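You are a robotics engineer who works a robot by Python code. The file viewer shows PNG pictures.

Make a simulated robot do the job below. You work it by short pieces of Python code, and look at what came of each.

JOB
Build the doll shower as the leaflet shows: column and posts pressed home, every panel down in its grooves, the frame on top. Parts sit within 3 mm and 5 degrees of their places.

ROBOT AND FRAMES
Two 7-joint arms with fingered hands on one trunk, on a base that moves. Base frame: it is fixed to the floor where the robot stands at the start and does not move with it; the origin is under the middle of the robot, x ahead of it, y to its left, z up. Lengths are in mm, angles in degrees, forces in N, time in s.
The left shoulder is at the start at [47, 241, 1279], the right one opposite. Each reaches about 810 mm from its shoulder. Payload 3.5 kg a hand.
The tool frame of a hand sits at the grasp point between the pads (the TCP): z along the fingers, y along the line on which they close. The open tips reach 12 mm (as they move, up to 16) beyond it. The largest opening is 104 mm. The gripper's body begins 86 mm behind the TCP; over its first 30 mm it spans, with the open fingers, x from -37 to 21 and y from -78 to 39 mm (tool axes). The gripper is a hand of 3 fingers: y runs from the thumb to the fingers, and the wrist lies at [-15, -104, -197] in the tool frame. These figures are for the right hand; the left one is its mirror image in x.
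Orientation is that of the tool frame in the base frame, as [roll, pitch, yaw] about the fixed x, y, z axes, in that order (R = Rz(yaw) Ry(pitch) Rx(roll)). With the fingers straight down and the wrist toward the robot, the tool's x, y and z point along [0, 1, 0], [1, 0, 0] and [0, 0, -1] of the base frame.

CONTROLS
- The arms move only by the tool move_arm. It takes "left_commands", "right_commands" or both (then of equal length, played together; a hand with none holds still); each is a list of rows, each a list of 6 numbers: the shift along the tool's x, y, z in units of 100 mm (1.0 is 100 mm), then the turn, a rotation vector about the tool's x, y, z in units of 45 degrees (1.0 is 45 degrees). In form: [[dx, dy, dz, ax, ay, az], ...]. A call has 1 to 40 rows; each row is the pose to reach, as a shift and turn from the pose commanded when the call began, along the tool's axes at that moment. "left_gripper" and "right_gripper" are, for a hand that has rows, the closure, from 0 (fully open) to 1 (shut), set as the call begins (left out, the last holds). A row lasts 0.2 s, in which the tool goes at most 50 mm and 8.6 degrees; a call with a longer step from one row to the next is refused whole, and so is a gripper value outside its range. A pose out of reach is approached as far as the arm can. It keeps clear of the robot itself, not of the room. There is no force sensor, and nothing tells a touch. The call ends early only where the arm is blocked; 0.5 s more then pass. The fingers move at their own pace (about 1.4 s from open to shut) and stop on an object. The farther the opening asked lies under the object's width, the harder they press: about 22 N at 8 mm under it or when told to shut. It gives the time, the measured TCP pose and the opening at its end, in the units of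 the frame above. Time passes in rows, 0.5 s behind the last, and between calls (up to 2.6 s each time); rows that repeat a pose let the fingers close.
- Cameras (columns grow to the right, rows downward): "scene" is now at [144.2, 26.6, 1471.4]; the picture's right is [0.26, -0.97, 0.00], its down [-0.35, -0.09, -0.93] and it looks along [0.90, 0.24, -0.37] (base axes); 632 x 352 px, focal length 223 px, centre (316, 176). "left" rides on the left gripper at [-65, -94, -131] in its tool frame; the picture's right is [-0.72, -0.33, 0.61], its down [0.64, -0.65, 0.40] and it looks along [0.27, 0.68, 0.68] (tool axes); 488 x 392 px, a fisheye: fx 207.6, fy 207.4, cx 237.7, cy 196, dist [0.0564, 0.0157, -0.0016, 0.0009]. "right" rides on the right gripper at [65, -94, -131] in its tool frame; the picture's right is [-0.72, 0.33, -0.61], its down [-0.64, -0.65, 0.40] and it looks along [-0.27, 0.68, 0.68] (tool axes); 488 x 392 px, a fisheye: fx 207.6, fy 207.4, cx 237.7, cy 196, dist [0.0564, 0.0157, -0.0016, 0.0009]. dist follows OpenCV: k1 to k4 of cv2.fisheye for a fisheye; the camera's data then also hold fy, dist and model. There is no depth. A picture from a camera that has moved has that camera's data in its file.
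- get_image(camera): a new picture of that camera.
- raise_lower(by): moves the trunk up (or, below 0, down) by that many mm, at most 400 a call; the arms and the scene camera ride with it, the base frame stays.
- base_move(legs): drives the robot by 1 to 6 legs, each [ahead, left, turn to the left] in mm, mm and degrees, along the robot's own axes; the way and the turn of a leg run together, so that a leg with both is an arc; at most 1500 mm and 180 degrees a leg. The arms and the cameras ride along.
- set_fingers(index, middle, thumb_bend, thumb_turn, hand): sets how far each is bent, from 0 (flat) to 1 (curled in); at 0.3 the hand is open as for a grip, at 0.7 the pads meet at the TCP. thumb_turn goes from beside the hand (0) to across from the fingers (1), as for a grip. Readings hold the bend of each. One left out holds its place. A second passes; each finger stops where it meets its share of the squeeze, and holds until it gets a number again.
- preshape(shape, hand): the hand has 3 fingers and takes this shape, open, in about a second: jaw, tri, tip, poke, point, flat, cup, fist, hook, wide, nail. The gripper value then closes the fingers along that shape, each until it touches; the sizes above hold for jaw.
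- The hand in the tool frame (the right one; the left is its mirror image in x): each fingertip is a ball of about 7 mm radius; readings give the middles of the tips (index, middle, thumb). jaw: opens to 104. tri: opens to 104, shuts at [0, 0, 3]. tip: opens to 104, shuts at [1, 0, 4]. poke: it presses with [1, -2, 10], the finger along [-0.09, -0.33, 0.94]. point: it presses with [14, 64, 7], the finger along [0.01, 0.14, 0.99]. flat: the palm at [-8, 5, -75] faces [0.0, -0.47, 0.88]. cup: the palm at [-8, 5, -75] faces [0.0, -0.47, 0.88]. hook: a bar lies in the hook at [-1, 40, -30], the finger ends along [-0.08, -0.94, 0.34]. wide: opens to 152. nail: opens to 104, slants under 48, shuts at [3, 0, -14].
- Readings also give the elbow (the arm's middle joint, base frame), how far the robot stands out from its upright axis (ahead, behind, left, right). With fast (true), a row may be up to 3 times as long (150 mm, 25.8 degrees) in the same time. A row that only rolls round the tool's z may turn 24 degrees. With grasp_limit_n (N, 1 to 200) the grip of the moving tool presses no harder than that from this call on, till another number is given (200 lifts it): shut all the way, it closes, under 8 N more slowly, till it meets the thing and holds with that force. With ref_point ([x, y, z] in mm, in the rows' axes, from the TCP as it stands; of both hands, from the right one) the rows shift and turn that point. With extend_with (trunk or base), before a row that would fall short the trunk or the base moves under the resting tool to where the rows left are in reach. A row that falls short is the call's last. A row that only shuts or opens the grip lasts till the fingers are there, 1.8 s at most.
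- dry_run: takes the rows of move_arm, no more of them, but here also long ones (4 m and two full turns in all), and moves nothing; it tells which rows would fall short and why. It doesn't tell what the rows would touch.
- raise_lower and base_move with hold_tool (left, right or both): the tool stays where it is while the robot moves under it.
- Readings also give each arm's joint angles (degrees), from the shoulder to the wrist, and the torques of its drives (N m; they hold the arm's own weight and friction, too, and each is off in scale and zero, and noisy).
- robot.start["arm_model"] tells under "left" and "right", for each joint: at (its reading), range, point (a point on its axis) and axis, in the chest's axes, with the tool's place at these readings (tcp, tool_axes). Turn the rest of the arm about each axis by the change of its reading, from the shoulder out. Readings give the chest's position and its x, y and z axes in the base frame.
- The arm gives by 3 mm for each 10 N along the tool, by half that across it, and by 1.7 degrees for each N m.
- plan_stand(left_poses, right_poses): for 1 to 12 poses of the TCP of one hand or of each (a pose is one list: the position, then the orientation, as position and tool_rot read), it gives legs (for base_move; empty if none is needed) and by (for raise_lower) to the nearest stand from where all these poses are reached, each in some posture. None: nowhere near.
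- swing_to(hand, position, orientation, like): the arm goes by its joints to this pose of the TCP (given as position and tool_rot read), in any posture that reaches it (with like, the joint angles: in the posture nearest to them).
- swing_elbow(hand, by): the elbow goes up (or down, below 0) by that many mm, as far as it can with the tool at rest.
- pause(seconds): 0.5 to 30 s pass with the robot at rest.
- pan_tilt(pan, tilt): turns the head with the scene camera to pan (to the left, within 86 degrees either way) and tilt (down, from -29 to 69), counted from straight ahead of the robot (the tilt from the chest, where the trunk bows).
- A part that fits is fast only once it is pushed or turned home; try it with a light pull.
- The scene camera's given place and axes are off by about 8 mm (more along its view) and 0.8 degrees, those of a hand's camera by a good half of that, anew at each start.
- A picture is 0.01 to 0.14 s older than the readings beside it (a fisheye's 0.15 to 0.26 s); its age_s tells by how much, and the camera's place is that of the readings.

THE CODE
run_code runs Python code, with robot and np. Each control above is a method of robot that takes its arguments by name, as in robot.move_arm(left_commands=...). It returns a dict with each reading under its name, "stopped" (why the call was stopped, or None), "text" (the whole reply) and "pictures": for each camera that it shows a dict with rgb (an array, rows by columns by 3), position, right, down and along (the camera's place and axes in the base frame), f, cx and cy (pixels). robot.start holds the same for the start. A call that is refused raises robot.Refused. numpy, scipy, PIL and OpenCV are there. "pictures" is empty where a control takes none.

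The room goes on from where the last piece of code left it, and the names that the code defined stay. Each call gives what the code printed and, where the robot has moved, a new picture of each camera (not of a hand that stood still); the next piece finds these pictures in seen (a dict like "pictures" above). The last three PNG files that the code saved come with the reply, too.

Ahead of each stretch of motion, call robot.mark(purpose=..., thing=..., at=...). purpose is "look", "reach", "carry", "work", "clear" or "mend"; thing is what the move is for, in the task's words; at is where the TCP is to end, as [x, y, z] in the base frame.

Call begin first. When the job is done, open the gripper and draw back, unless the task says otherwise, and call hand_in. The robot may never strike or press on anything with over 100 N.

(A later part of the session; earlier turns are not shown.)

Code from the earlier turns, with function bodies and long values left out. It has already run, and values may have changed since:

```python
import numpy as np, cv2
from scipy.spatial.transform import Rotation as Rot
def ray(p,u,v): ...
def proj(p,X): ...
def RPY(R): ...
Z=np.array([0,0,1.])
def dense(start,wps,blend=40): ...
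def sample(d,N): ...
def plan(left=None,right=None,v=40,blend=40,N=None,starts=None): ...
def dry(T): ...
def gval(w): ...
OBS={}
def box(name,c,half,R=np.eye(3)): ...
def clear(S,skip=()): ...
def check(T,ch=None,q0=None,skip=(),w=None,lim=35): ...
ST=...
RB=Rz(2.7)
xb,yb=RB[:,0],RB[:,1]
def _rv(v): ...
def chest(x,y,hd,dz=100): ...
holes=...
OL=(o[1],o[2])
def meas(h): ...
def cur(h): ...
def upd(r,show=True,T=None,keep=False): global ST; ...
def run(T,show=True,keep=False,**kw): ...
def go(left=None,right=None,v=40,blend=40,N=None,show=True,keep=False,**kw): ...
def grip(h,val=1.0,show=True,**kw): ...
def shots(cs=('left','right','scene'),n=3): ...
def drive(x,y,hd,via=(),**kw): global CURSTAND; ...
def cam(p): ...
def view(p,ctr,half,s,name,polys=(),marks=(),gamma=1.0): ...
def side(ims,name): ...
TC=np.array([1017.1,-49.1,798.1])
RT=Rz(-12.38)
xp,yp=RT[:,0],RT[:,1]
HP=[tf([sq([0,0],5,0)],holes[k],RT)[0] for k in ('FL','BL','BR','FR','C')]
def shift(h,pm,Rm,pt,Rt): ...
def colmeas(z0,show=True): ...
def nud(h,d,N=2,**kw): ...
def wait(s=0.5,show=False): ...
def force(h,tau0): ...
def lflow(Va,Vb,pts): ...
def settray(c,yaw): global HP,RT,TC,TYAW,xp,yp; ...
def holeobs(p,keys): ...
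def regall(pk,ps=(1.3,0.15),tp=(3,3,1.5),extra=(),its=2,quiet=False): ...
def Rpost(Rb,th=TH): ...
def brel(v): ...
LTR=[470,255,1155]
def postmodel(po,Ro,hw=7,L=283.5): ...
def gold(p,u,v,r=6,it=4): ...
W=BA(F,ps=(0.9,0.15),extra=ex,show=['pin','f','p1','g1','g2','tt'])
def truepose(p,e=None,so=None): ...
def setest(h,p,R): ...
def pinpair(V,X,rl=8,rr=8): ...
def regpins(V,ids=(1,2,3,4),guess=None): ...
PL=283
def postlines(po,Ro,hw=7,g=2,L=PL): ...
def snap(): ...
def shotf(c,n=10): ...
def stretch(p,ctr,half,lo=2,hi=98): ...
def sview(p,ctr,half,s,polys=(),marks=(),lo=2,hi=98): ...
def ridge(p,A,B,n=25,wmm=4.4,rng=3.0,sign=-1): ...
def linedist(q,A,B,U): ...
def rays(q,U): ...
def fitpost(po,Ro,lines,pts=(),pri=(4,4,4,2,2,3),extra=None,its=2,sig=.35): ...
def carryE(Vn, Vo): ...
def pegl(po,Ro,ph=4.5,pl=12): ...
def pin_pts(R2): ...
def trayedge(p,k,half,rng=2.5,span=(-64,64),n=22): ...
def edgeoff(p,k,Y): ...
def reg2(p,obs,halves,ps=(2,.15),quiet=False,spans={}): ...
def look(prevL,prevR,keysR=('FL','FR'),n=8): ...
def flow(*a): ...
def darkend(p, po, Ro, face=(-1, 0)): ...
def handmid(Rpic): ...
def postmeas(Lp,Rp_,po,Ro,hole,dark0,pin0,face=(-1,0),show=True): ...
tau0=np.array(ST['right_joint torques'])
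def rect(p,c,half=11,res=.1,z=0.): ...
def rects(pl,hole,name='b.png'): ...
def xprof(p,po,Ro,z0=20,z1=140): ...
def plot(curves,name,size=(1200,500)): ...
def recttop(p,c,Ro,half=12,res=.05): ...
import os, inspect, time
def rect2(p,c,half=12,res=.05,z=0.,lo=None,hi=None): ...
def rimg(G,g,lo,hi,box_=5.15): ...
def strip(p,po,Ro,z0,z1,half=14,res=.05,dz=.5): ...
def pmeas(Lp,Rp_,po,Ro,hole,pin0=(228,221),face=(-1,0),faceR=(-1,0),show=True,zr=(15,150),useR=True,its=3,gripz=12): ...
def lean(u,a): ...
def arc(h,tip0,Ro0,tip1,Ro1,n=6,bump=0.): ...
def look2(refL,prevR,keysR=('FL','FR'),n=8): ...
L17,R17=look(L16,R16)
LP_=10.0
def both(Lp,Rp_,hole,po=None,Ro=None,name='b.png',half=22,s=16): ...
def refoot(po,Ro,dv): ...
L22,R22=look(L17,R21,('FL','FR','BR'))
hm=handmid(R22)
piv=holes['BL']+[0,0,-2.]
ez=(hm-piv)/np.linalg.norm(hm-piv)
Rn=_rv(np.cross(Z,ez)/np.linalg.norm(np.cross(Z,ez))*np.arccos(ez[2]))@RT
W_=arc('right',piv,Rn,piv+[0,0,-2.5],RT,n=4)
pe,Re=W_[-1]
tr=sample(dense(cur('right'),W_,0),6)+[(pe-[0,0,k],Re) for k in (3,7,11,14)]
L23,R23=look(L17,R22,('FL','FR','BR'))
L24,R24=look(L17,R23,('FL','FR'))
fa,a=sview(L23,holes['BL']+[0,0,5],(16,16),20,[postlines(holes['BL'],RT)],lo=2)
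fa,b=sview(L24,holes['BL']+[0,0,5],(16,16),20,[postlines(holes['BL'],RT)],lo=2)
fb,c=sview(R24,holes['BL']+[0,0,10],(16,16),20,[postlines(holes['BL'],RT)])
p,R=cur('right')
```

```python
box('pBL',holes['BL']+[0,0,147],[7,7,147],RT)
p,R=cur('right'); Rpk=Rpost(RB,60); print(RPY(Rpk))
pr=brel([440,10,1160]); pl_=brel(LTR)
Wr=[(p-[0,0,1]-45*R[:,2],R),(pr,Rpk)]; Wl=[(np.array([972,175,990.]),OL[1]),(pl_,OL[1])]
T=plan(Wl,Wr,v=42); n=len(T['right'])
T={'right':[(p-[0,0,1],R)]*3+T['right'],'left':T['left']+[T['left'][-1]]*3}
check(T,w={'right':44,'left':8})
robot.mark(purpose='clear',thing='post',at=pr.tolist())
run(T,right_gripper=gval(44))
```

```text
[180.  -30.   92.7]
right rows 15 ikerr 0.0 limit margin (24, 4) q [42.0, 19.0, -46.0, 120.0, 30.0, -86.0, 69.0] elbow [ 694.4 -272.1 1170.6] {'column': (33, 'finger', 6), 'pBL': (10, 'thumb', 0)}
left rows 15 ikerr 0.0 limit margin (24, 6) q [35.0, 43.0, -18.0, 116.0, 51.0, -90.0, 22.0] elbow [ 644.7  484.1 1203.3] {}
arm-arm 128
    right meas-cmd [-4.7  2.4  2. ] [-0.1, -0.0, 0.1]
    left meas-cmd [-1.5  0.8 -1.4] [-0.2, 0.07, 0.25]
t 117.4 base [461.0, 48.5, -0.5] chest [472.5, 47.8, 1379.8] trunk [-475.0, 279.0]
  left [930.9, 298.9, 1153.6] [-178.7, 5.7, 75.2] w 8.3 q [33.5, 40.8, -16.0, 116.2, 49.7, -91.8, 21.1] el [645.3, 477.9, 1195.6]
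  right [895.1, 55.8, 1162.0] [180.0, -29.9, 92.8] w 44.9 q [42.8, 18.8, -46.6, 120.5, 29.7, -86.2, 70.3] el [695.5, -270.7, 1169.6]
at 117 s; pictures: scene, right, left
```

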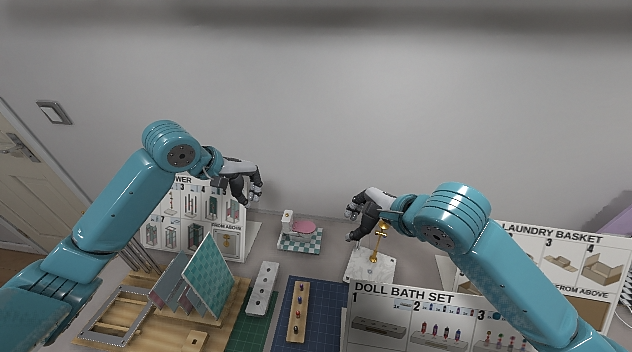

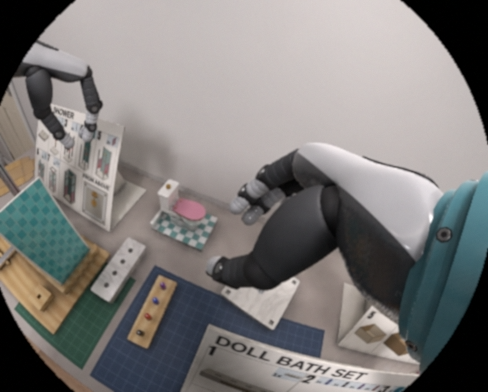

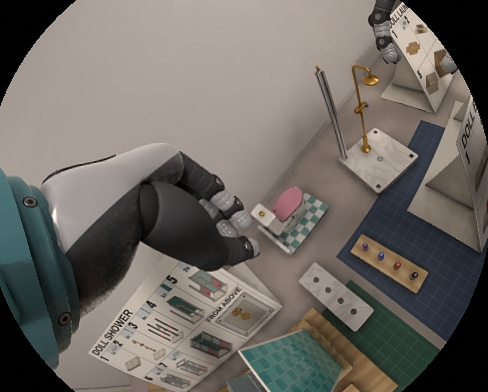

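```python
robot.mark(purpose='reach',thing='post',at=[860,652,1076])
upd(robot.preshape(shape='tip',hand='right'),False,None,True); print(ST['right_fingertips'],ST['right_bend'],ST['right_gripper_width'])
drive(420,642,0,via=[(440,470,0)])
V20=shots(n=6)
print(V20['right']['tips'])
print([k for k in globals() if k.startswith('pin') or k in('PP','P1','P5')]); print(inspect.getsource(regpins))
```

```text
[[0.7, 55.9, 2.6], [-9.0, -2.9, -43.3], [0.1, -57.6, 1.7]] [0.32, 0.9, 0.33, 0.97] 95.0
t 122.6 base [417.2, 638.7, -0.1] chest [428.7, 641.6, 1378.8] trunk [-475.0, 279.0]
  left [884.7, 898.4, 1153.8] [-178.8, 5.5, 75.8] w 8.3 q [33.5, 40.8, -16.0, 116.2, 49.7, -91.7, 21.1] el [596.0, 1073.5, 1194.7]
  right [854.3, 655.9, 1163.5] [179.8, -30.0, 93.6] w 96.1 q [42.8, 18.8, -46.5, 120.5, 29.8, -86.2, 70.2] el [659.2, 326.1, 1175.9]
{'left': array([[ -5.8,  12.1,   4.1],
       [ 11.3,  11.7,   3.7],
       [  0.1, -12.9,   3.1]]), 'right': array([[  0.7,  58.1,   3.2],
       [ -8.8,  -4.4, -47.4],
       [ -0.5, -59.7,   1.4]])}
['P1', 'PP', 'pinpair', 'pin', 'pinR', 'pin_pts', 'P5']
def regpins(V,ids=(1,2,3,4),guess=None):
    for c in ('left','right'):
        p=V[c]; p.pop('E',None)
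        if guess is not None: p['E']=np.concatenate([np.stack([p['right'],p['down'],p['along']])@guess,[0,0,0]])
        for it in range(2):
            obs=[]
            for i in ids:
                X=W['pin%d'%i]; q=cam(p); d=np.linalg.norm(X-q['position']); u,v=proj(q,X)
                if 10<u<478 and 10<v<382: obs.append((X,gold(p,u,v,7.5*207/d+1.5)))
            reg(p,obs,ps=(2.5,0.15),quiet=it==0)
at 124 s; pictures: scene, right, left
```

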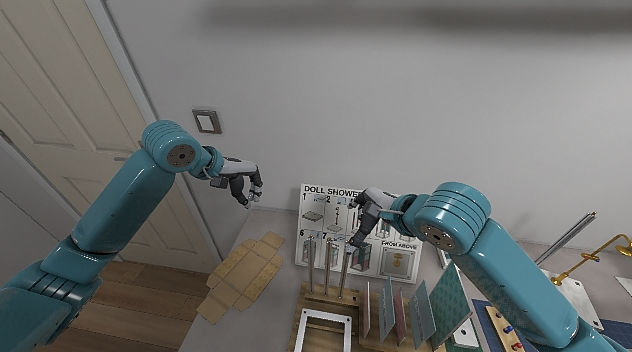

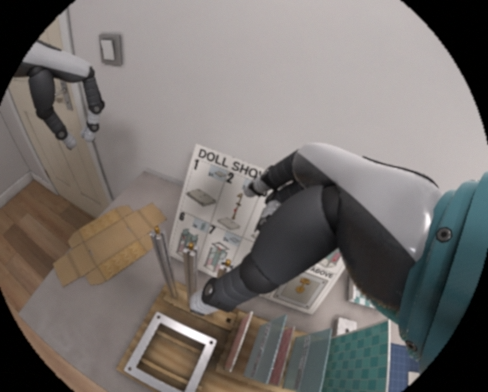

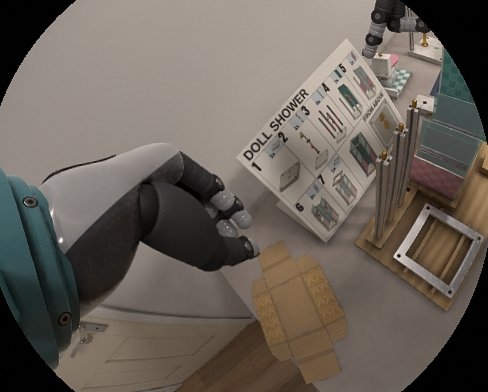

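```python
print({i:W['pin%d'%i] for i in (1,2,3)})
ims=[]
for c in ('left','right'):
    f,im=view(V20[c],W['pin2'],50,7,None,marks=[W['pin%d'%i] for i in (1,2,3)]); ims.append(im)
side(ims,'a.png')
GZ=100; TH2=55
pg=W['pin3']-[0,0,5.5+GZ]; Rpk=Rpost(RB,TH2)
e=check(plan(right=[(pg-60*Rpk[:,2],Rpk),(pg,Rpk)]),w={'right':40},skip=('post3',),lim=60)
chT=chest(466,40,0,100); chT=(chT[0]-[14,0,0],chT[1]); print(chT[0])
Rb=Rpost(RT,TH2); pb=holes['BR']+[0,0,PL-GZ]
for u in ([-1,-1],[1,-1],None):
    D=lean(u,14) if u else np.eye(3); piv=holes['BR']
    tr=plan(right=[(piv+D@(pb+[0,0,12]-piv),D@Rb)],starts={'right':(np.array([971,50,1100.]),Rpk)})
    print(u); check(tr,chT,e,w={'right':10},lim=60)
```

```text
{1: array([ 855.7,  741.4, 1098.3]), 2: array([ 857.5,  696.9, 1098. ]), 3: array([ 860.2,  651.7, 1097.7])}
right rows 7 ikerr 0.0 limit margin (24, 4) q [25.0, 21.0, -50.0, 103.0, 20.0, -52.0, 64.0] elbow [ 578.   312.1 1118.8] {'teal': (51, 'forearm', 6), 'post2': (29, 'finger', 6)}
[ 465.   40. 1381.]
[-1, -1]
right rows 9 ikerr 0.0 limit margin (42, 2) q [25.0, 35.0, -39.0, 81.0, 41.0, -19.0, 52.0] elbow [ 608.  -360.  1154.1] {'leafBath': (-9, 'wrist', 8), 'column': (-10, 'finger', 3)}
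[1, -1]
right rows 10 ikerr 0.0 limit margin (42, 2) q [47.0, 23.0, -34.0, 45.0, 73.0, -42.0, 20.0] elbow [ 702.9 -301.7 1195.8] {'leafBath': (54, 'forearm', 9), 'leafLaundry': (12, 'palm', 9), 'column': (-10, 'finger', 4), 'pBL': (48, 'finger', 3)}
None
right rows 9 ikerr 0.0 limit margin (42, 2) q [39.0, 26.0, -40.0, 71.0, 40.0, -40.0, 50.0] elbow [ 669.8 -316.7 1170.4] {'leafBath': (51, 'forearm', 8), 'column': (-10, 'thumb', 4), 'pBL': (49, 'finger', 3)}
at 124 s; pictures: a.png
```

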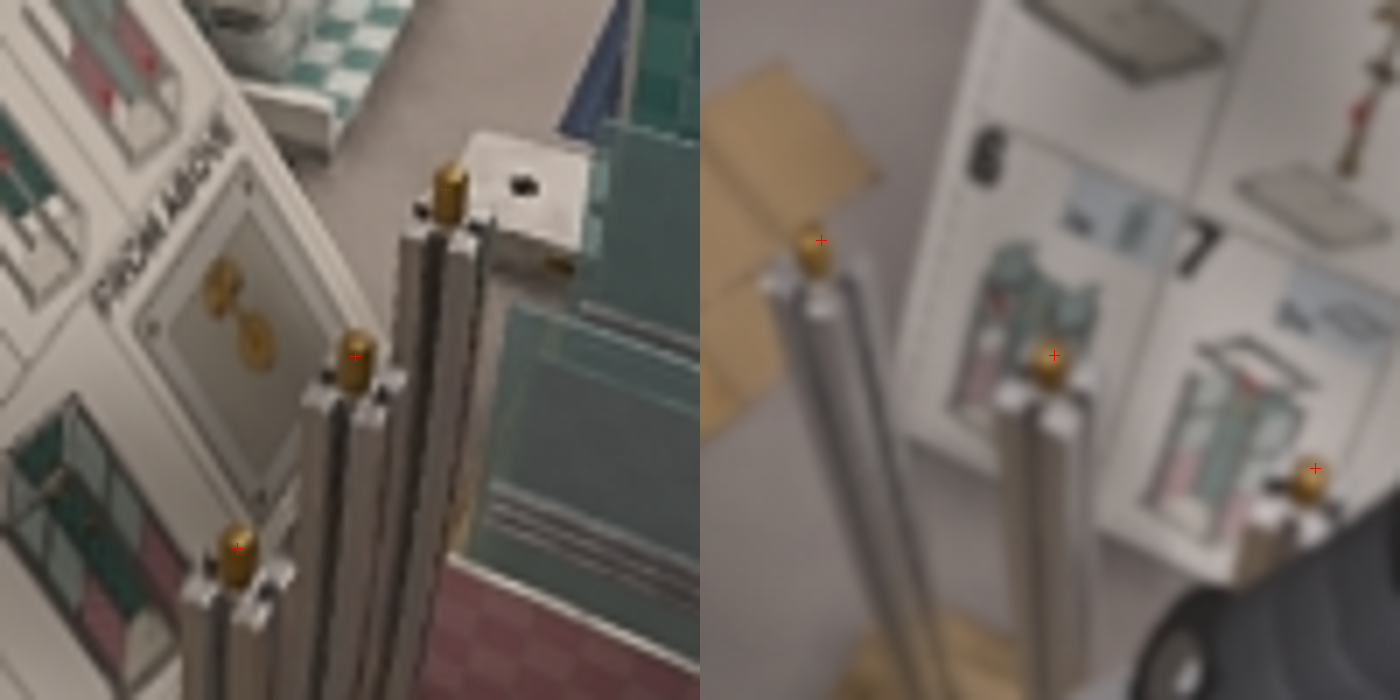

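```python
regpins(V20,ids=(1,2,3))
pt,Rt_=truepose(V20['right']); print(pt-meas('right')[0],np.degrees(Rot.from_matrix(Rt_@meas('right')[1].T).as_rotvec()))
setest('right',pt,Rt_)
GZ=90; TH2=55; TIPC=np.array([.3,-1.5,3.5])
Rpk=Rpost(RB,TH2); pg=W['pin3']-[0,0,5.5+GZ]-Rpk@TIPC
Rb=Rpost(RT,TH2); pb=holes['BR']+[0,0,PL-GZ]; D=lean([1,1],13.5); piv=holes['BR']
Wp=[(TC+RT@[-67,-55,302],Rb),(piv+D@(pb+[0,0,60]-piv)-15*yp,D@Rb),(piv+D@(pb+[0,0,12]-piv),D@Rb)]
check(plan(right=Wp,starts={'right':(np.array([971,50,1100.]),Rpk)}),chT,e,w={'right':10},lim=70)
T=plan(right=[(pg+[0,0,110],Rpk),(pg+[0,0,45],Rpk)],v=30); check(T,w={'right':44},skip=('post3',))
robot.mark(purpose='reach',thing='post',at=pg.tolist())
run(T,right_gripper=gval(40)); wait()
V21=shots(('left','right'),n=6); print(V21['right']['tips']['right'])
regpins(V21,ids=(1,2,3))
```

```text
reg left [0.31, -1.11, 0.24, -0.01, -0.02, -0.04] res [0.2, -0.1, 0.5, 0.3, -0.8, -0.2]
reg right [0.6, -1.05, 2.27, 0.02, 0.01, -0.06] res [0.6, 0.6, -1.2, 0.3, 0.5, -1.1]
[ 2.5  0.2 -0.8] [-0. -0.  0.]
right rows 12 ikerr 0.0 limit margin (28, 4) q [56.0, 12.0, -42.0, 45.0, 42.0, -51.0, 43.0] elbow [ 738.6 -245.4 1220.9] {'column': (15, 'finger', 6)}
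right rows 6 ikerr 0.0 limit margin (25, 4) q [29.0, 23.0, -48.0, 110.0, 24.0, -62.0, 66.0] elbow [ 597.3  305.5 1131.8] {'post2': (33, 'finger', 5)}
    right meas-cmd [-3.9 -0.1 -0.7] [-0.11, 0.16, 0.01]
t 126.1 base [417.2, 639.0, -0.1] chest [429.1, 644.4, 1379.8] trunk [-475.0, 279.0]
  left [884.4, 899.4, 1154.0] [-178.8, 5.5, 75.8] w 8.3 q [33.5, 40.8, -16.0, 116.2, 49.7, -91.7, 21.1] el [594.0, 1074.6, 1197.6]
  right [857.9, 649.4, 1049.2] [-179.8, -34.9, 92.6] w 39.6 q [27.6, 22.9, -47.7, 111.3, 23.2, -62.1, 65.9] el [593.5, 306.2, 1129.3]
[[ -0.7  26.7   3.5]
 [ -9.3  -4.5 -46.7]
 [  0.  -27.8   2.5]]
reg left [0.88, -1.42, 0.82, -0.02, -0.03, -0.04] res [0.3, -0.2, 0.7, 0.3, -1.3, -0.1]
reg right [0.29, -1.78, -0.35, 0.01, 0.01, -0.01] res [0.3, -0.2, -0.6, 0.5, 0.3, -0.3]
at 127 s; pictures: scene, right
```

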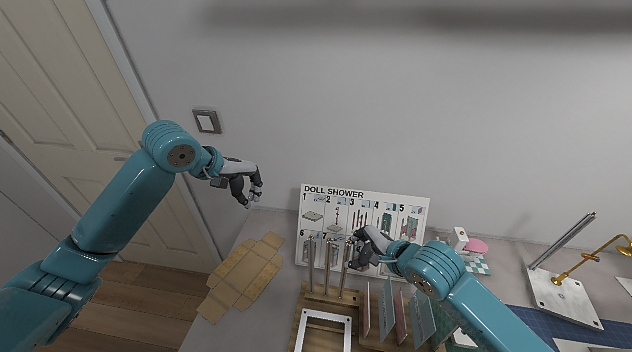

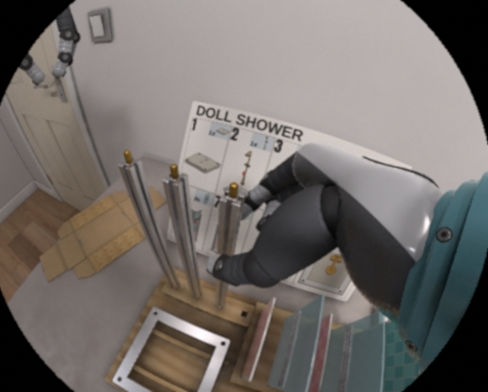

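```python
pt,Rt_=truepose(V21['right']); print('true',pt,RPY(Rt_),'cmd',cur('right')[0],'goal',pg)
tp_=V21['right']['tips']['right']; tipsW=pt+tp_@Rt_.T; print(tipsW)
f,a=view(V21['right'],pt,60,7,None,[postlines(W['pin3']-[0,0,PL+5.5],RB)],marks=tipsW)
f,b=view(V21['left'],pt,60,7,None,[postlines(W['pin3']-[0,0,PL+5.5],RB)],marks=tipsW); side([a,b],'a.png')
```

```text
true [ 858.8  649.3 1050.9] [-179.8  -34.9   92.6] cmd [ 860.6  649.5 1049.7] goal [ 861.8  649.5 1004.9]
[[ 885.4  652.  1047.6]
 [ 856.1  614.8 1083.9]
 [ 831.   649.4 1049. ]]
at 127 s; pictures: a.png
```

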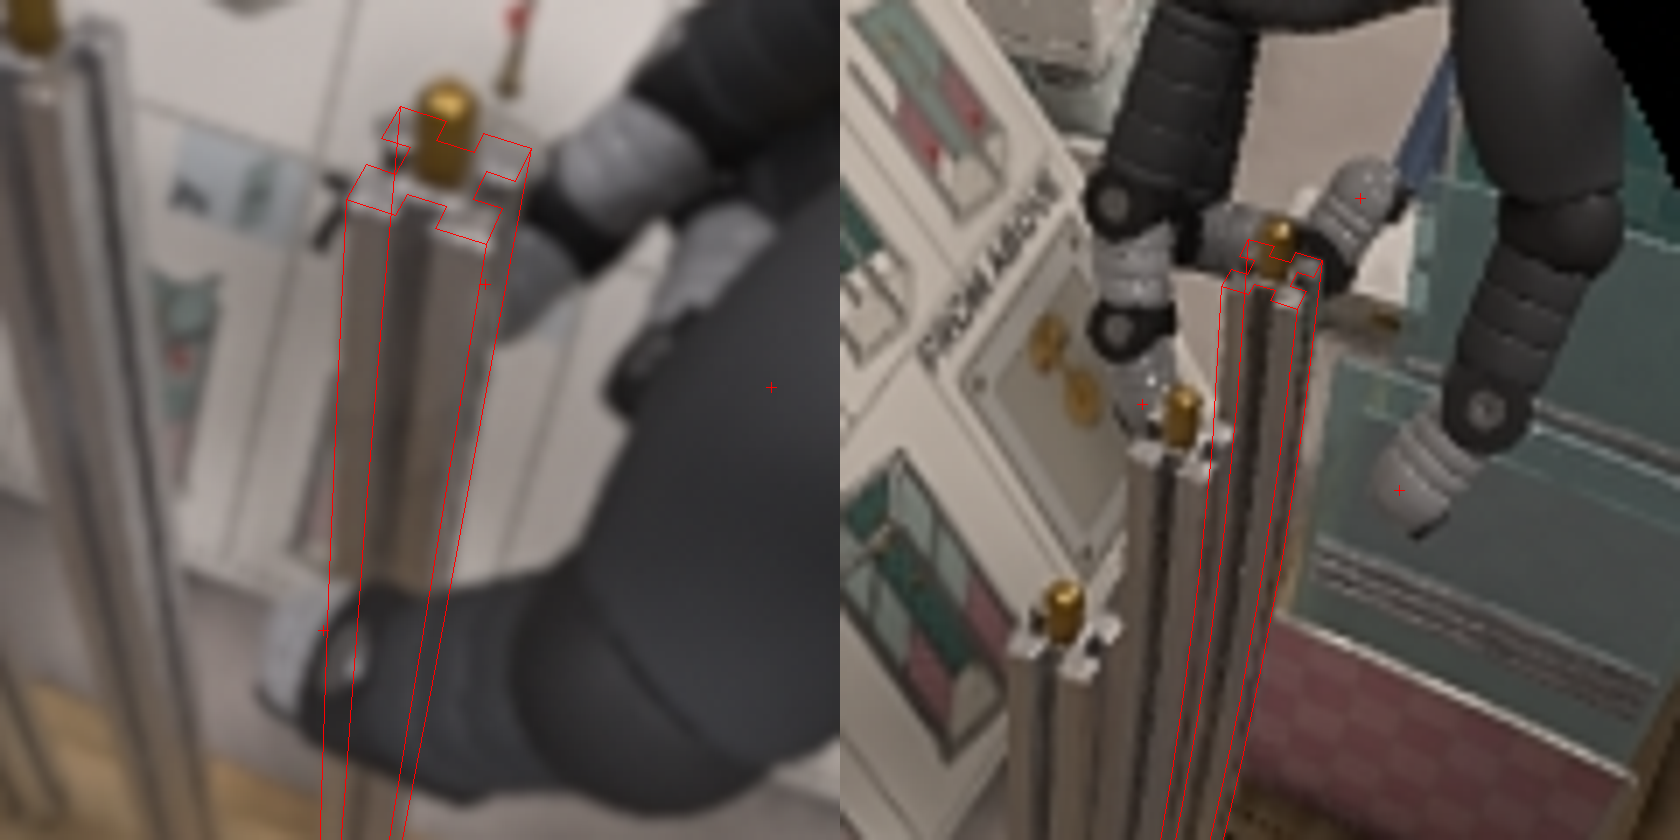

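```python
p,R=cur('right'); tgt=p+[2.3,.9,-46]
go(right=[(tgt,R)],v=25,keep=True,show=False,right_gripper=gval(32))
grip('right',1.0,grasp_limit_n=13); wait()
print(ST['right_fingertips'],ST['right_gripper_width'])
V22=shots(('left','right'),n=6); regpins(V22,ids=(1,2))
pt,Rt_=truepose(V22['right']); tipsW=pt+V22['right']['tips']['right']@Rt_.T; print(tipsW)
f,a=view(V22['right'],pt+[0,0,40],70,6,None,[postlines(W['pin3']-[0,0,PL+5.5],RB)],marks=tipsW)
f,b=view(V22['left'],pt+[0,0,40],70,6,None,[postlines(W['pin3']-[0,0,PL+5.5],RB)],marks=tipsW); side([a,b],'a.png')
```

```text
right meas-cmd [-2.4 -0.9 -1.3] [-0.09, 0.22, -0.13]
t 129.7 base [417.2, 639.0, -0.1] chest [429.1, 644.3, 1379.7] trunk [-475.0, 279.0]
  left [884.3, 899.4, 1154.0] [-178.8, 5.5, 75.8] w 8.3 q [33.6, 40.8, -16.0, 116.2, 49.7, -91.8, 21.1] el [597.0, 1075.4, 1196.9]
  right [860.5, 649.5, 1002.4] [-179.7, -34.9, 92.4] w 12.2 q [25.4, 22.6, -49.9, 104.6, 21.0, -54.0, 65.1] el [581.4, 308.1, 1123.8]
[[2.0, 8.7, 3.3], [-9.4, -2.9, -57.4], [0.9, -13.6, 1.7]] 12.3
reg left [1.16, -1.28, 1.4, -0.0, -0.01, 0.02] res [0.1, -1.1, -0.1, 1.1]
reg right [0.6, -2.95, 0.64, 0.03, -0.0, 0.08] res [0.3, -1.0, -0.3, 0.7]
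[[ 871.6  654.1 1002.5]
 [ 862.1  609.5 1045.8]
 [ 849.4  651.3 1003.3]]
at 130 s; pictures: scene, right, a.png
```

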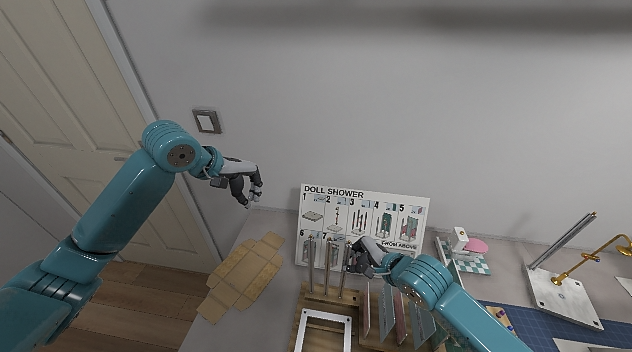

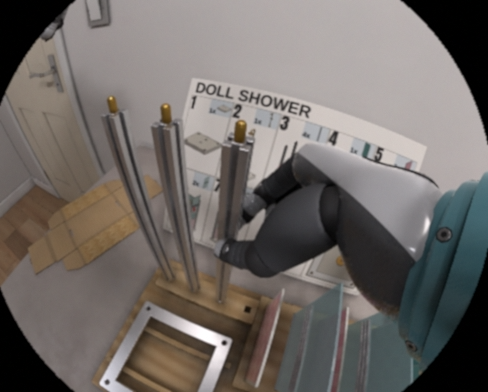

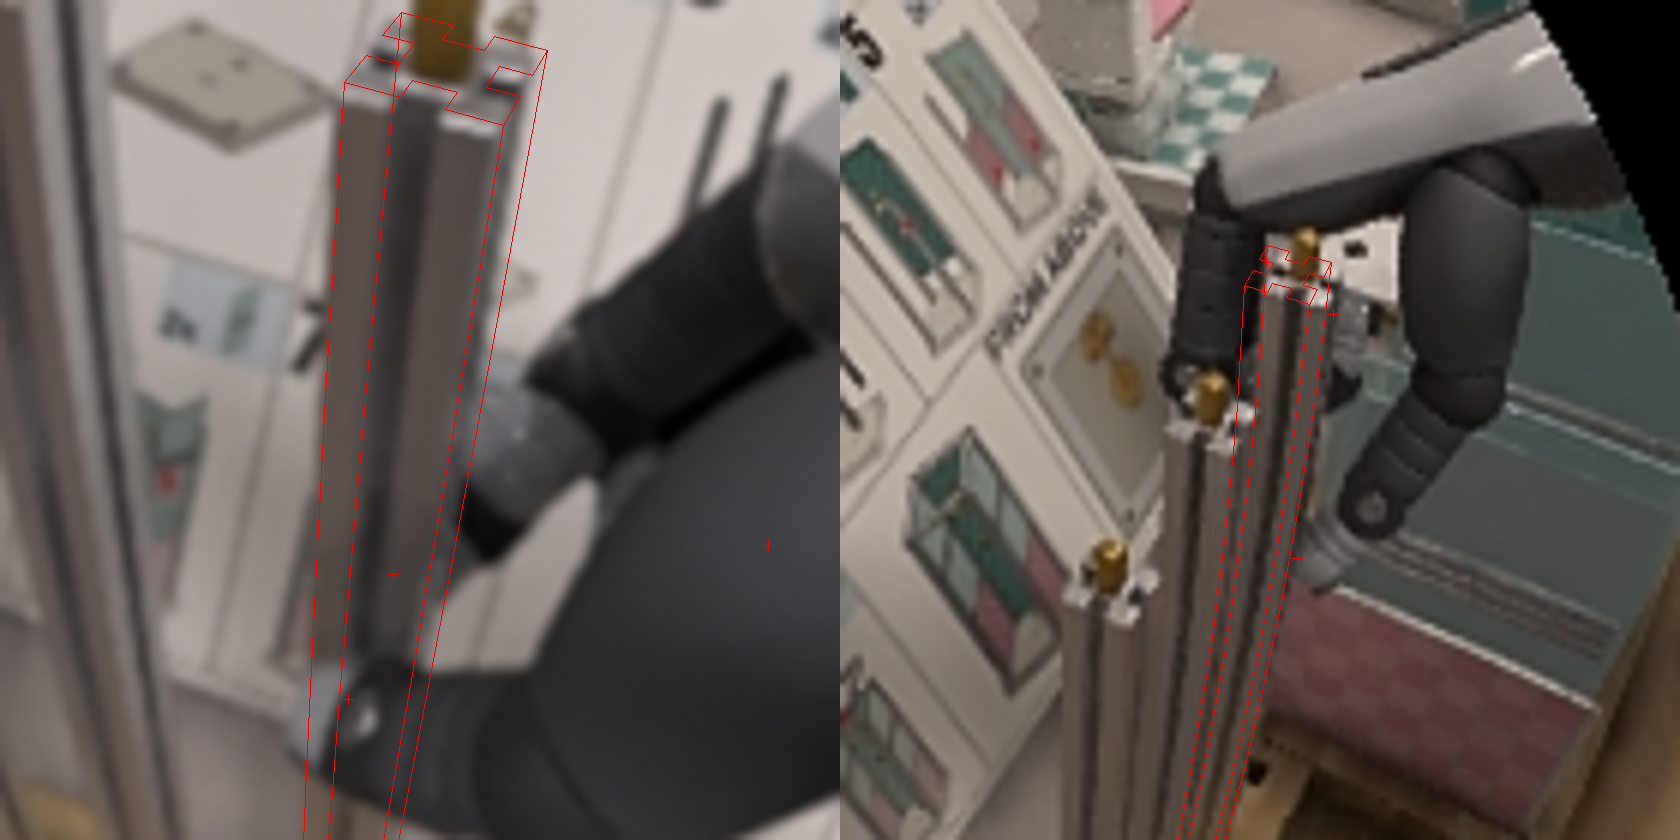

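```python
p,R=cur('right')
robot.mark(purpose='carry',thing='post',at=(holes['BR']+[0,0,PL-GZ]).tolist())
tr=[(p+[0,0,k],R) for k in (3,9,17)]+sample(dense((p+[0,0,17],R),[(p+[4,0,45],R),(p+[64,0,100],R)],30),6)
run({'right':tr},show=False); wait()
Vc=shots(('right','left'),n=4); OBS.pop('post3',None)
print(ST['right_fingertips'],ST['right_gripper_width'])
```

```text
[[1.0, 9.7, 3.9], [-9.0, -3.0, -59.4], [0.8, -12.2, 1.3]] 10.4
at 133 s; pictures: scene, right
```

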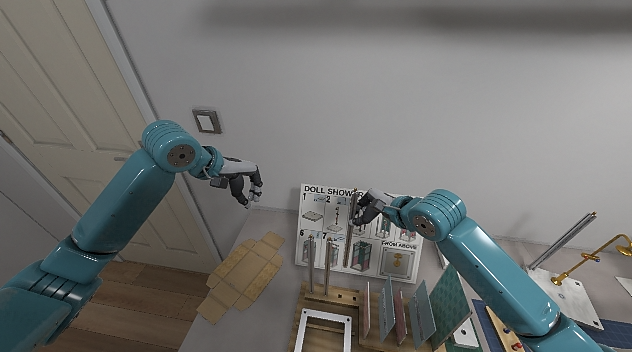

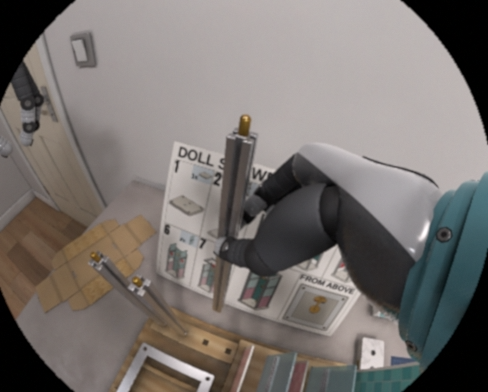

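```python
drive(466,40,0,via=[(440,470,0)]); wait()
V23={c:shotf(c,6) for c in ('left','right','scene')}
print(ST['right_fingertips'],ST['right_gripper_width'])
```

```text
t 137.0 base [467.0, 42.5, -0.1] chest [479.6, 42.6, 1379.8] trunk [-474.0, 280.0]
  left [936.0, 295.4, 1153.9] [-178.6, 5.7, 75.5] w 8.3 q [33.6, 40.8, -16.0, 116.2, 49.7, -91.8, 21.1] el [650.6, 474.3, 1196.0]
  right [975.0, 45.3, 1103.1] [-179.9, -35.0, 92.2] w 10.4 q [40.4, 19.0, -45.0, 101.3, 32.9, -65.5, 61.3] el [700.2, -277.4, 1166.4]
[[1.0, 9.7, 3.9], [-9.0, -3.0, -59.4], [0.8, -12.2, 1.3]] 10.4
at 137 s; pictures: scene, right, left
```

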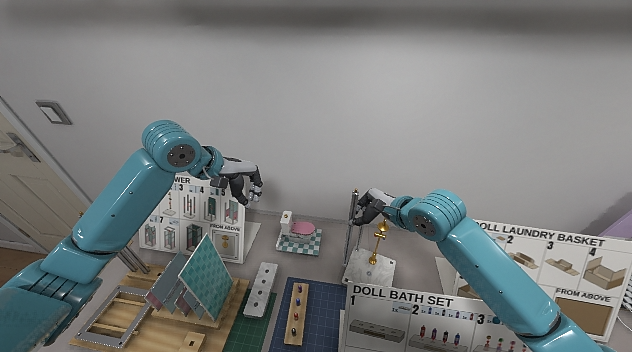

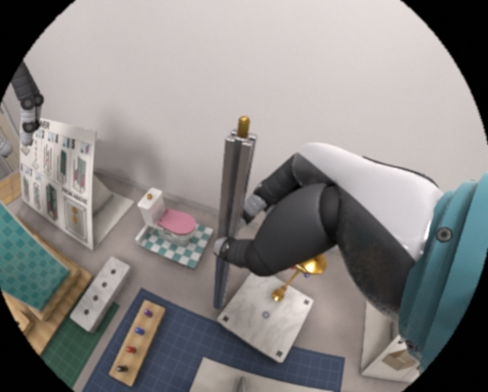

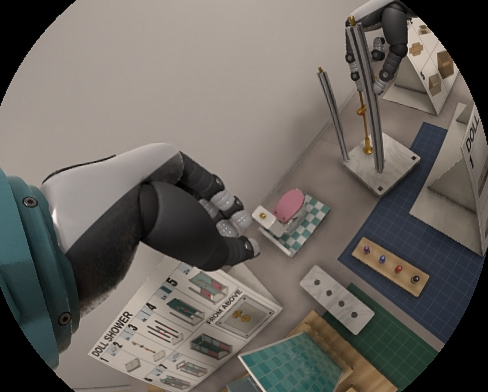

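```python
Lq,Rq=V23['left'],V23['right']
f,a=view(Lq,TC,45,9,None,[[],HP,postlines(holes['BL'],RT)]); f,b=view(Rq,TC,55,8,None,[[],HP]); side([a,b],'a.png')
pt,Rt_=meas('right'); Ro=Rt_@Rpk.T@RB; mid=pt+Rt_@np.array([.9,-1.25,2.6]); po=mid-Ro[:,2]*(PL-GZ+.8)
fl,a=view(Lq,po+Ro[:,2]*140,(60,90),5,None,[postlines(po,Ro)]); fr,b=view(Rq,po+Ro[:,2]*215,(50,115),4,None,[postlines(po,Ro)]); side([a,b],'b.png')
```

```text
at 137 s; pictures: a.png, b.png
```

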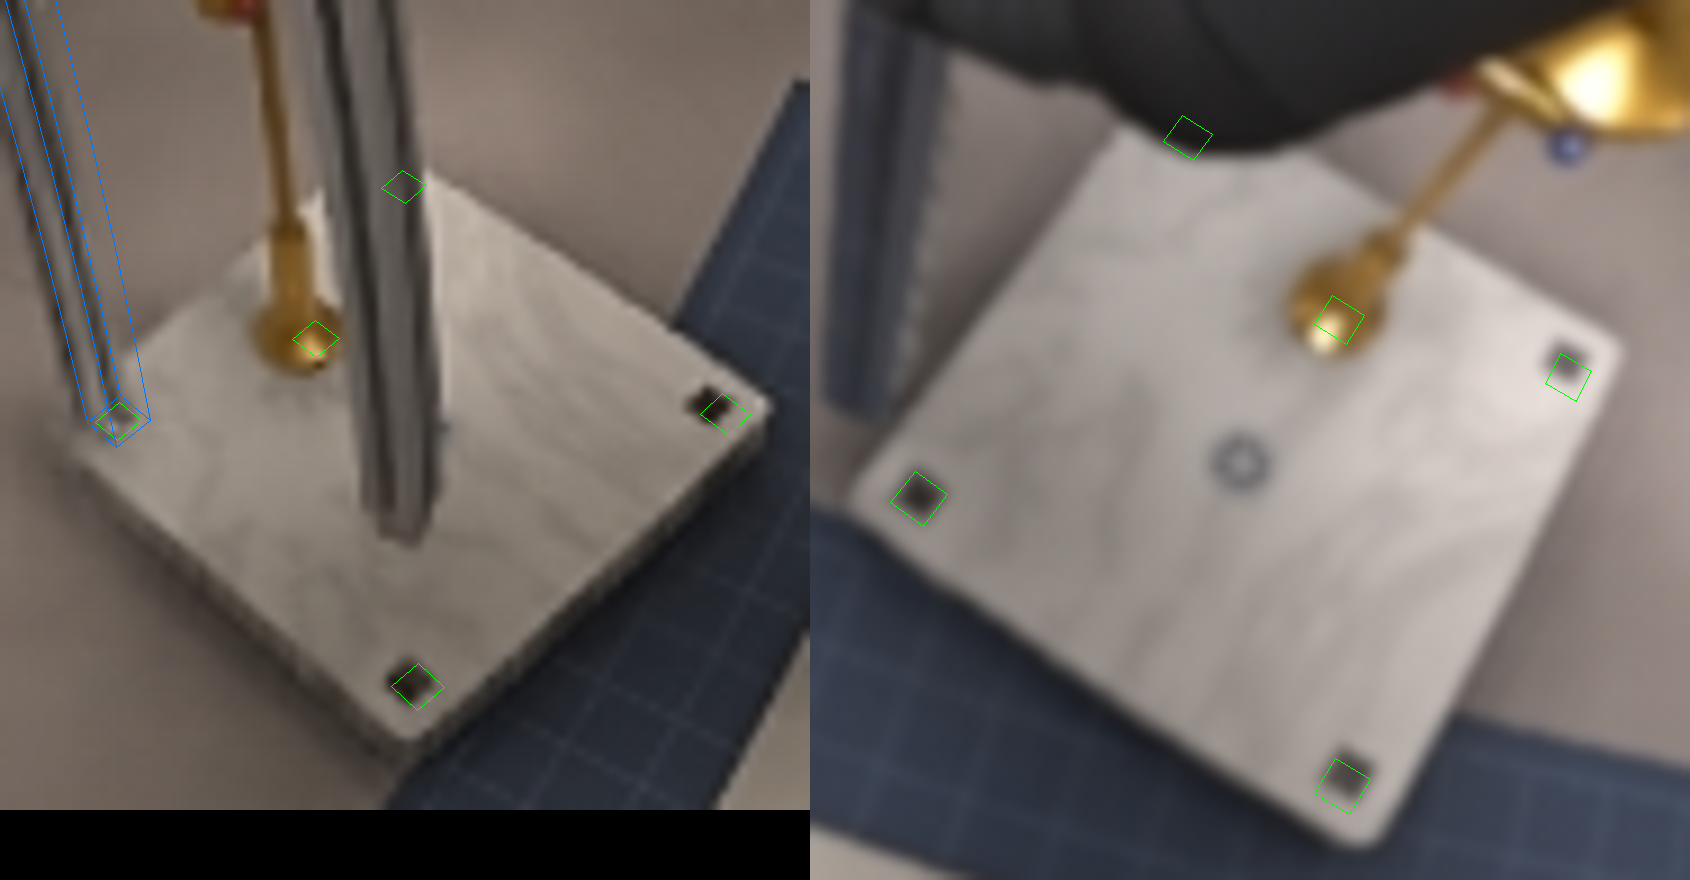

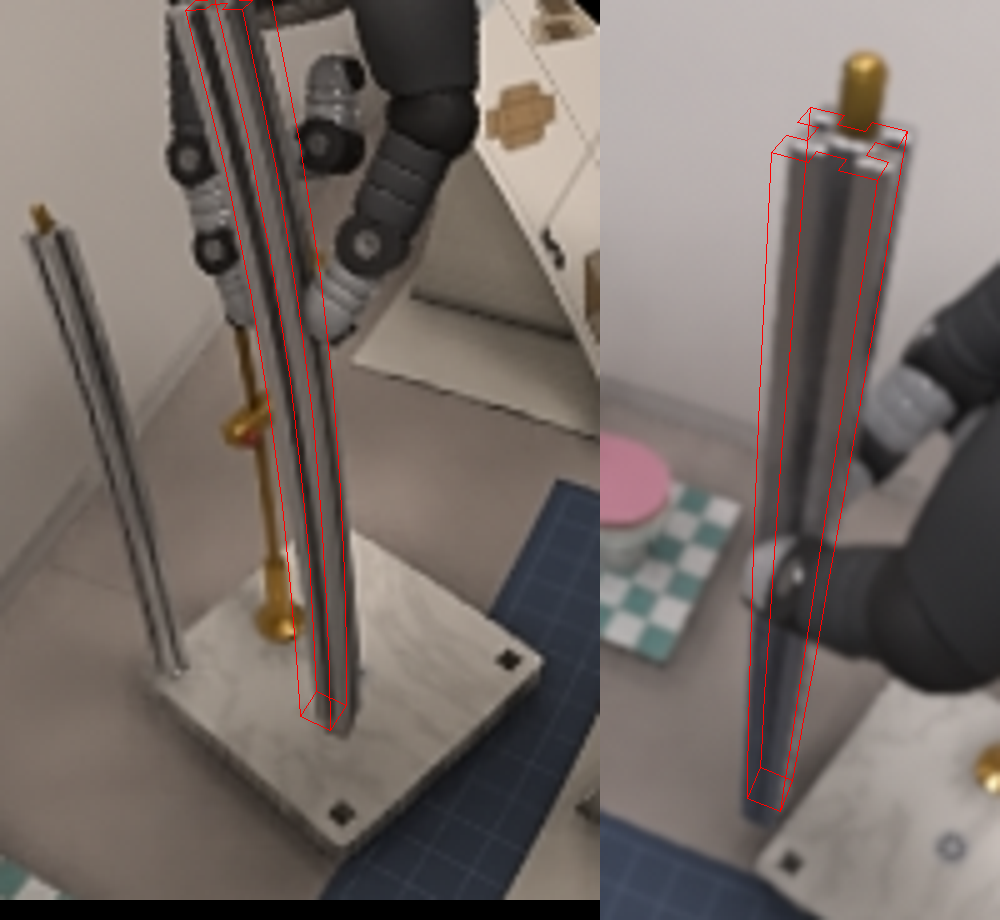

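```python
import io,contextlib
def quiet(f,*a,**k):
    with contextlib.redirect_stdout(io.StringIO()) as buf: r=f(*a,**k)
    return r,buf.getvalue()
def hmid(p,h=None):
    h=h or p['cam']; tp_,tR_=truepose(p); t=p['tips'][h]; return tp_+tR_@(t[0]+t[2])/2
def pinobs(p,po,Ro,uv=None):
    X=po+Ro[:,2]*(PL+5.5); q=cam(p); d=np.linalg.norm(X-q['position']); u,v=proj(q,X) if uv is None else uv
    return ([0,0,PL+5.3],gold(p,u,v,7.5*207/d+1.5)[:3]+(.35+25/d,))
def pfit(po,Ro,lines,pts,mid,gz=None,its=3,pri=(4,4,3,2,2,1.5),verbose=True):
    for it in range(its):
        ex=lambda p,R:((R.T@(mid-p)-[0,0,PL-(gz or 0)])/[1.,1.,.7])[:3 if gz else 2]
        (po,Ro),txt=quiet(fitpost,po,Ro,[(p,7*np.array([f[0],f[1],0.])+[0,0,a],7*np.array([f[0],f[1],0.])+[0,0,b],n) for p,f,a,b,n in lines],pts,pri=pri,extra=ex,its=1)
    if verbose: print(txt.strip()[:700])
    return po,Ro
def tiprep(po,Ro,hole):
    tip=po-LP_*Ro[:,2]; cs=np.array([tip+Ro@[a*4.5,b*4.5,0] for a in (1,-1) for b in (1,-1)]); A_=cs[cs[:,2].argmin()]
    print('foot',RT.T@(po-holes[hole]),'tip',RT.T@(tip-holes[hole]),'low corner',RT.T@(A_-holes[hole]),'tilt',RPY(RT.T@Ro))
LP_=11.
regall([(Lq,('FL','FR')),(Rq,('FL','BR','FR','D'))],ps=(1.5,.12),tp=(2,2,1.5),its=3); OBS.pop('cabin',None); box('pBL',holes['BL']+[0,0,147],[7,7,147],RT)
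mid=hmid(Rq); pts=[pinobs(Rq,po,Ro,(244,126)),pinobs(Lq,po,Ro,(351,20))]
po1,Ro1_=refoot(po,Ro,[-5,0,0]); po1,Ro1_=pfit(po1,Ro1_,[],pts,mid,its=1,pri=(4,4,3,1,1,1.5))
po1,Ro1_=pfit(po1,Ro1_,[(Lq,(0,1),15,270,14),(Rq,(-1,0),15,90,6),(Rq,(-1,0),225,275,6)],pts,mid)
print('grip below top',PL-Ro1_[:,2]@(mid-po1),'axes in board',RPY(RB.T@Ro1_))
fl,a=view(Lq,po+Ro[:,2]*140,(60,100),5,None,[postlines(po1,Ro1_),HP,pegl(po1,Ro1_,4.5,LP_)]); fr,b=view(Rq,po+Ro[:,2]*215,(50,115),4,None,[postlines(po1,Ro1_),HP]); side([a,b],'b.png')
```

```text
tray [1018.7  -46.4  798.1] -12.79 E [0.7, 0.5, -0.9, -0.0, 0.1, 0.0, 0.3, 0.3, 0.2, -0.0, 0.0, 0.0] res [-0.1, 0.2, 0.4, -0.2, -0.3, -0.1, -0.6, 0.7, 0.4, -0.1, 0.9, -0.8]
fit res [-0.2, 0.3, -0.0, -0.5, -0.7, 0.1, -0.2, -0.1, -0.1, 0.2, 0.9, -0.0] sd [2.4, 2.2, 0.34, 0.45, 0.5, 1.5]
fit res [0.8, 0.5, -0.3, -0.5, -0.1, -0.1, 0.0, 0.1, -0.1, 0.1, 0.1, 0.1, 0.2, 0.0, 0.2, -0.0, 0.1, 0.1, 4.4, 0.3, -0.5, -0.7, -1.3, -2.3, 1.6, 1.1, 1.1, -0.0, -0.5, -0.9, 0.8, -0.5, 0.0, 0.0, 0.0, 0.0, -0.0, 0.5] sd [0.66, 0.44, 0.31, 0.13, 0.18, 1.34]
grip below top 89.03978102073171 axes in board [1.1 3.1 2.9]
at 137 s; pictures: b.png
```

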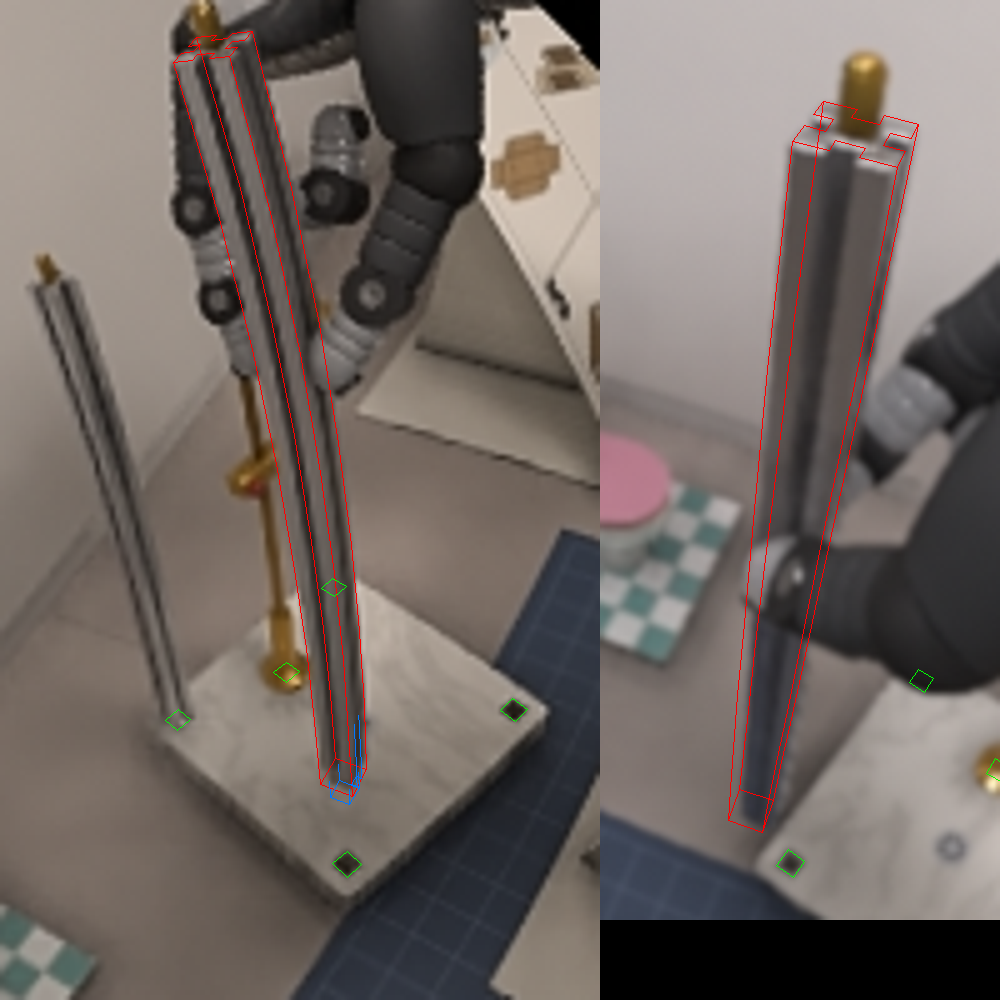

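```python
g=gold(Lq,*proj(cam(Lq),holes['BL']+[0,0,PL+5.5]),6); o,dv=ray(cam(Lq),*g[1:3]); t=((holes['BL']-o)[:2]@dv[:2])/(dv[:2]@dv[:2]); print('BL pin',o+t*dv-holes['BL'])
pt,Rt_=truepose(Rq); setest('right',pt,Rt_)
po1b,Ro1b=po1+[0,-3,-.5],Ro1_; ez=(po1+Ro1_[:,2]*(PL-40)-po1b); ez/=np.linalg.norm(ez); Ro1b=_rv(np.cross(Ro1_[:,2],ez))@Ro1_
INH=(Rt_.T@(po1b-pt),Rt_.T@Ro1b)
def tool4(po,Ro,inh):
    R=Ro@inh[1].T; return po-R@inh[0],R
def checkobj(tr,inh,P,r,skip=(),lim=60):
    worst={}
    for k,(p,R) in enumerate(tr):
        S_=[(p+R@(inh[0]+inh[1]@np.array(x,float)),r,'obj') for x in P]
        for n,(d,nm) in clear(S_,skip).items():
            if n not in worst or d<worst[n][0]: worst[n]=(round(float(d)),k)
    print('object',{n:v for n,v in worst.items() if v[0]<lim})
POSTP=[[0,0,z] for z in np.linspace(-4,288,30)]
Rl_=lean([1,1],13.5)@RT; tipT=holes['BR']+RT@[-3.5,-5.5,8]
Wr=[tool4(TC+RT@[-66,-45,108],RT,INH),tool4(TC+RT@[-10,-88,100],lean([1,1],3)@RT,INH),tool4(tipT+RT@[-3,-10,55],Rl_,INH),tool4(tipT+LP_*Rl_[:,2],Rl_,INH)]
Wl=[(np.array([972,175,990.]),OL[1]),OL]
T=plan(Wl,Wr,v=32); check(T,w={'right':10,'left':8},lim=50); checkobj(T['right'],INH,POSTP,8); dry(T);
```

```text
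BL pin [  0.5   0.5 286.4]
left rows 15 ikerr 0.0 limit margin (24, 6) q [33.0, 3.0, -42.0, 51.0, 16.0, -40.0, 21.0] elbow [ 675.5  277.8 1131.8] {'table': (44, 'finger', 14), 'leafBath': (48, 'cam', 11)}
right rows 15 ikerr 0.0 limit margin (24, 4) q [50.0, 17.0, -42.0, 59.0, 35.0, -54.0, 51.0] elbow [ 732.6 -268.5 1200.4] {'column': (31, 'thumb', 10)}
arm-arm 198
object {'table': (24, 14), 'tray': (7, 14), 'column': (34, 10)}
every row is in reach
left fingertips at the last pose, as now bent (base frame): [[1006.0, 86.0, 835.0], [1011.0, 103.0, 833.0], [984.0, 99.0, 836.0]]
right fingertips at the last pose, as now bent (base frame): [[1114.0, -105.0, 1004.0], [1097.0, -137.0, 1058.0], [1092.0, -99.0, 1008.0]]
at 137 s; pictures: scene
```

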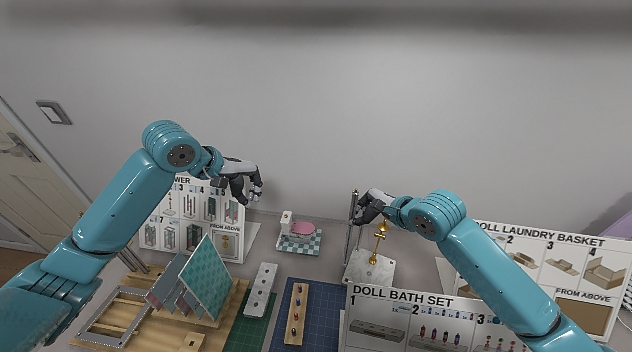

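```python
PL=282.
robot.mark(purpose='carry',thing='post',at=T['right'][-1][0].tolist())
run(T); wait()
La,Ra=shotf('left',8),shotf('right',8)
regall([(La,('FL','FR','D')),(Ra,('FL','FR','D'))],ps=(1.5,.12),tp=(.7,.7,.4),its=3); OBS.pop('cabin',None)
def inhand(Rp_,inh):
    pt,Rt_=truepose(Rp_); return pt+Rt_@inh[0],Rt_@inh[1]
po,Ro=inhand(Ra,INH); tiprep(po,Ro,'BR')
fa,fb=both(La,Ra,'BR',po,Ro); tauA=np.array(ST['right_joint torques'])
```

```text
left meas-cmd [ 1.4 -0.8 -0.1] [0.11, -0.32, -0.02]
    right meas-cmd [-1.  -0.6 -1. ] [0.03, -0.16, -0.01]
t 140.9 base [467.0, 42.2, -0.1] chest [479.6, 42.8, 1379.4] trunk [-474.0, 280.0]
  left [996.5, 94.5, 838.0] [-179.0, 5.3, 74.9] w 8.3 q [32.7, 2.1, -40.2, 50.6, 14.9, -39.3, 20.3] el [673.2, 274.4, 1132.9]
  right [1103.8, -105.4, 1006.6] [-173.6, -24.6, 71.1] w 9.4 q [49.4, 16.4, -40.7, 60.0, 33.3, -54.9, 50.7] el [731.0, -266.8, 1196.4]
tray [1019.1  -46.1  798.1] -12.29 E [2.4, 1.2, 0.2, -0.1, -0.0, -0.2, 0.0, 6.5, 9.3, -0.1, 0.4, 0.1] res [1.0, 0.6, -0.7, -0.6, -0.5, 0.2, 6.0, -2.6, -2.9, 1.2, 0.4, 2.1]
foot [-1.3 -9.4  6.8] tip [ -3.  -11.3  -3.9] low corner [ 1.4 -7.  -5.4] tilt [-9.8  9.2 -1.7]
at 141 s; pictures: scene, right, left, b.png
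```

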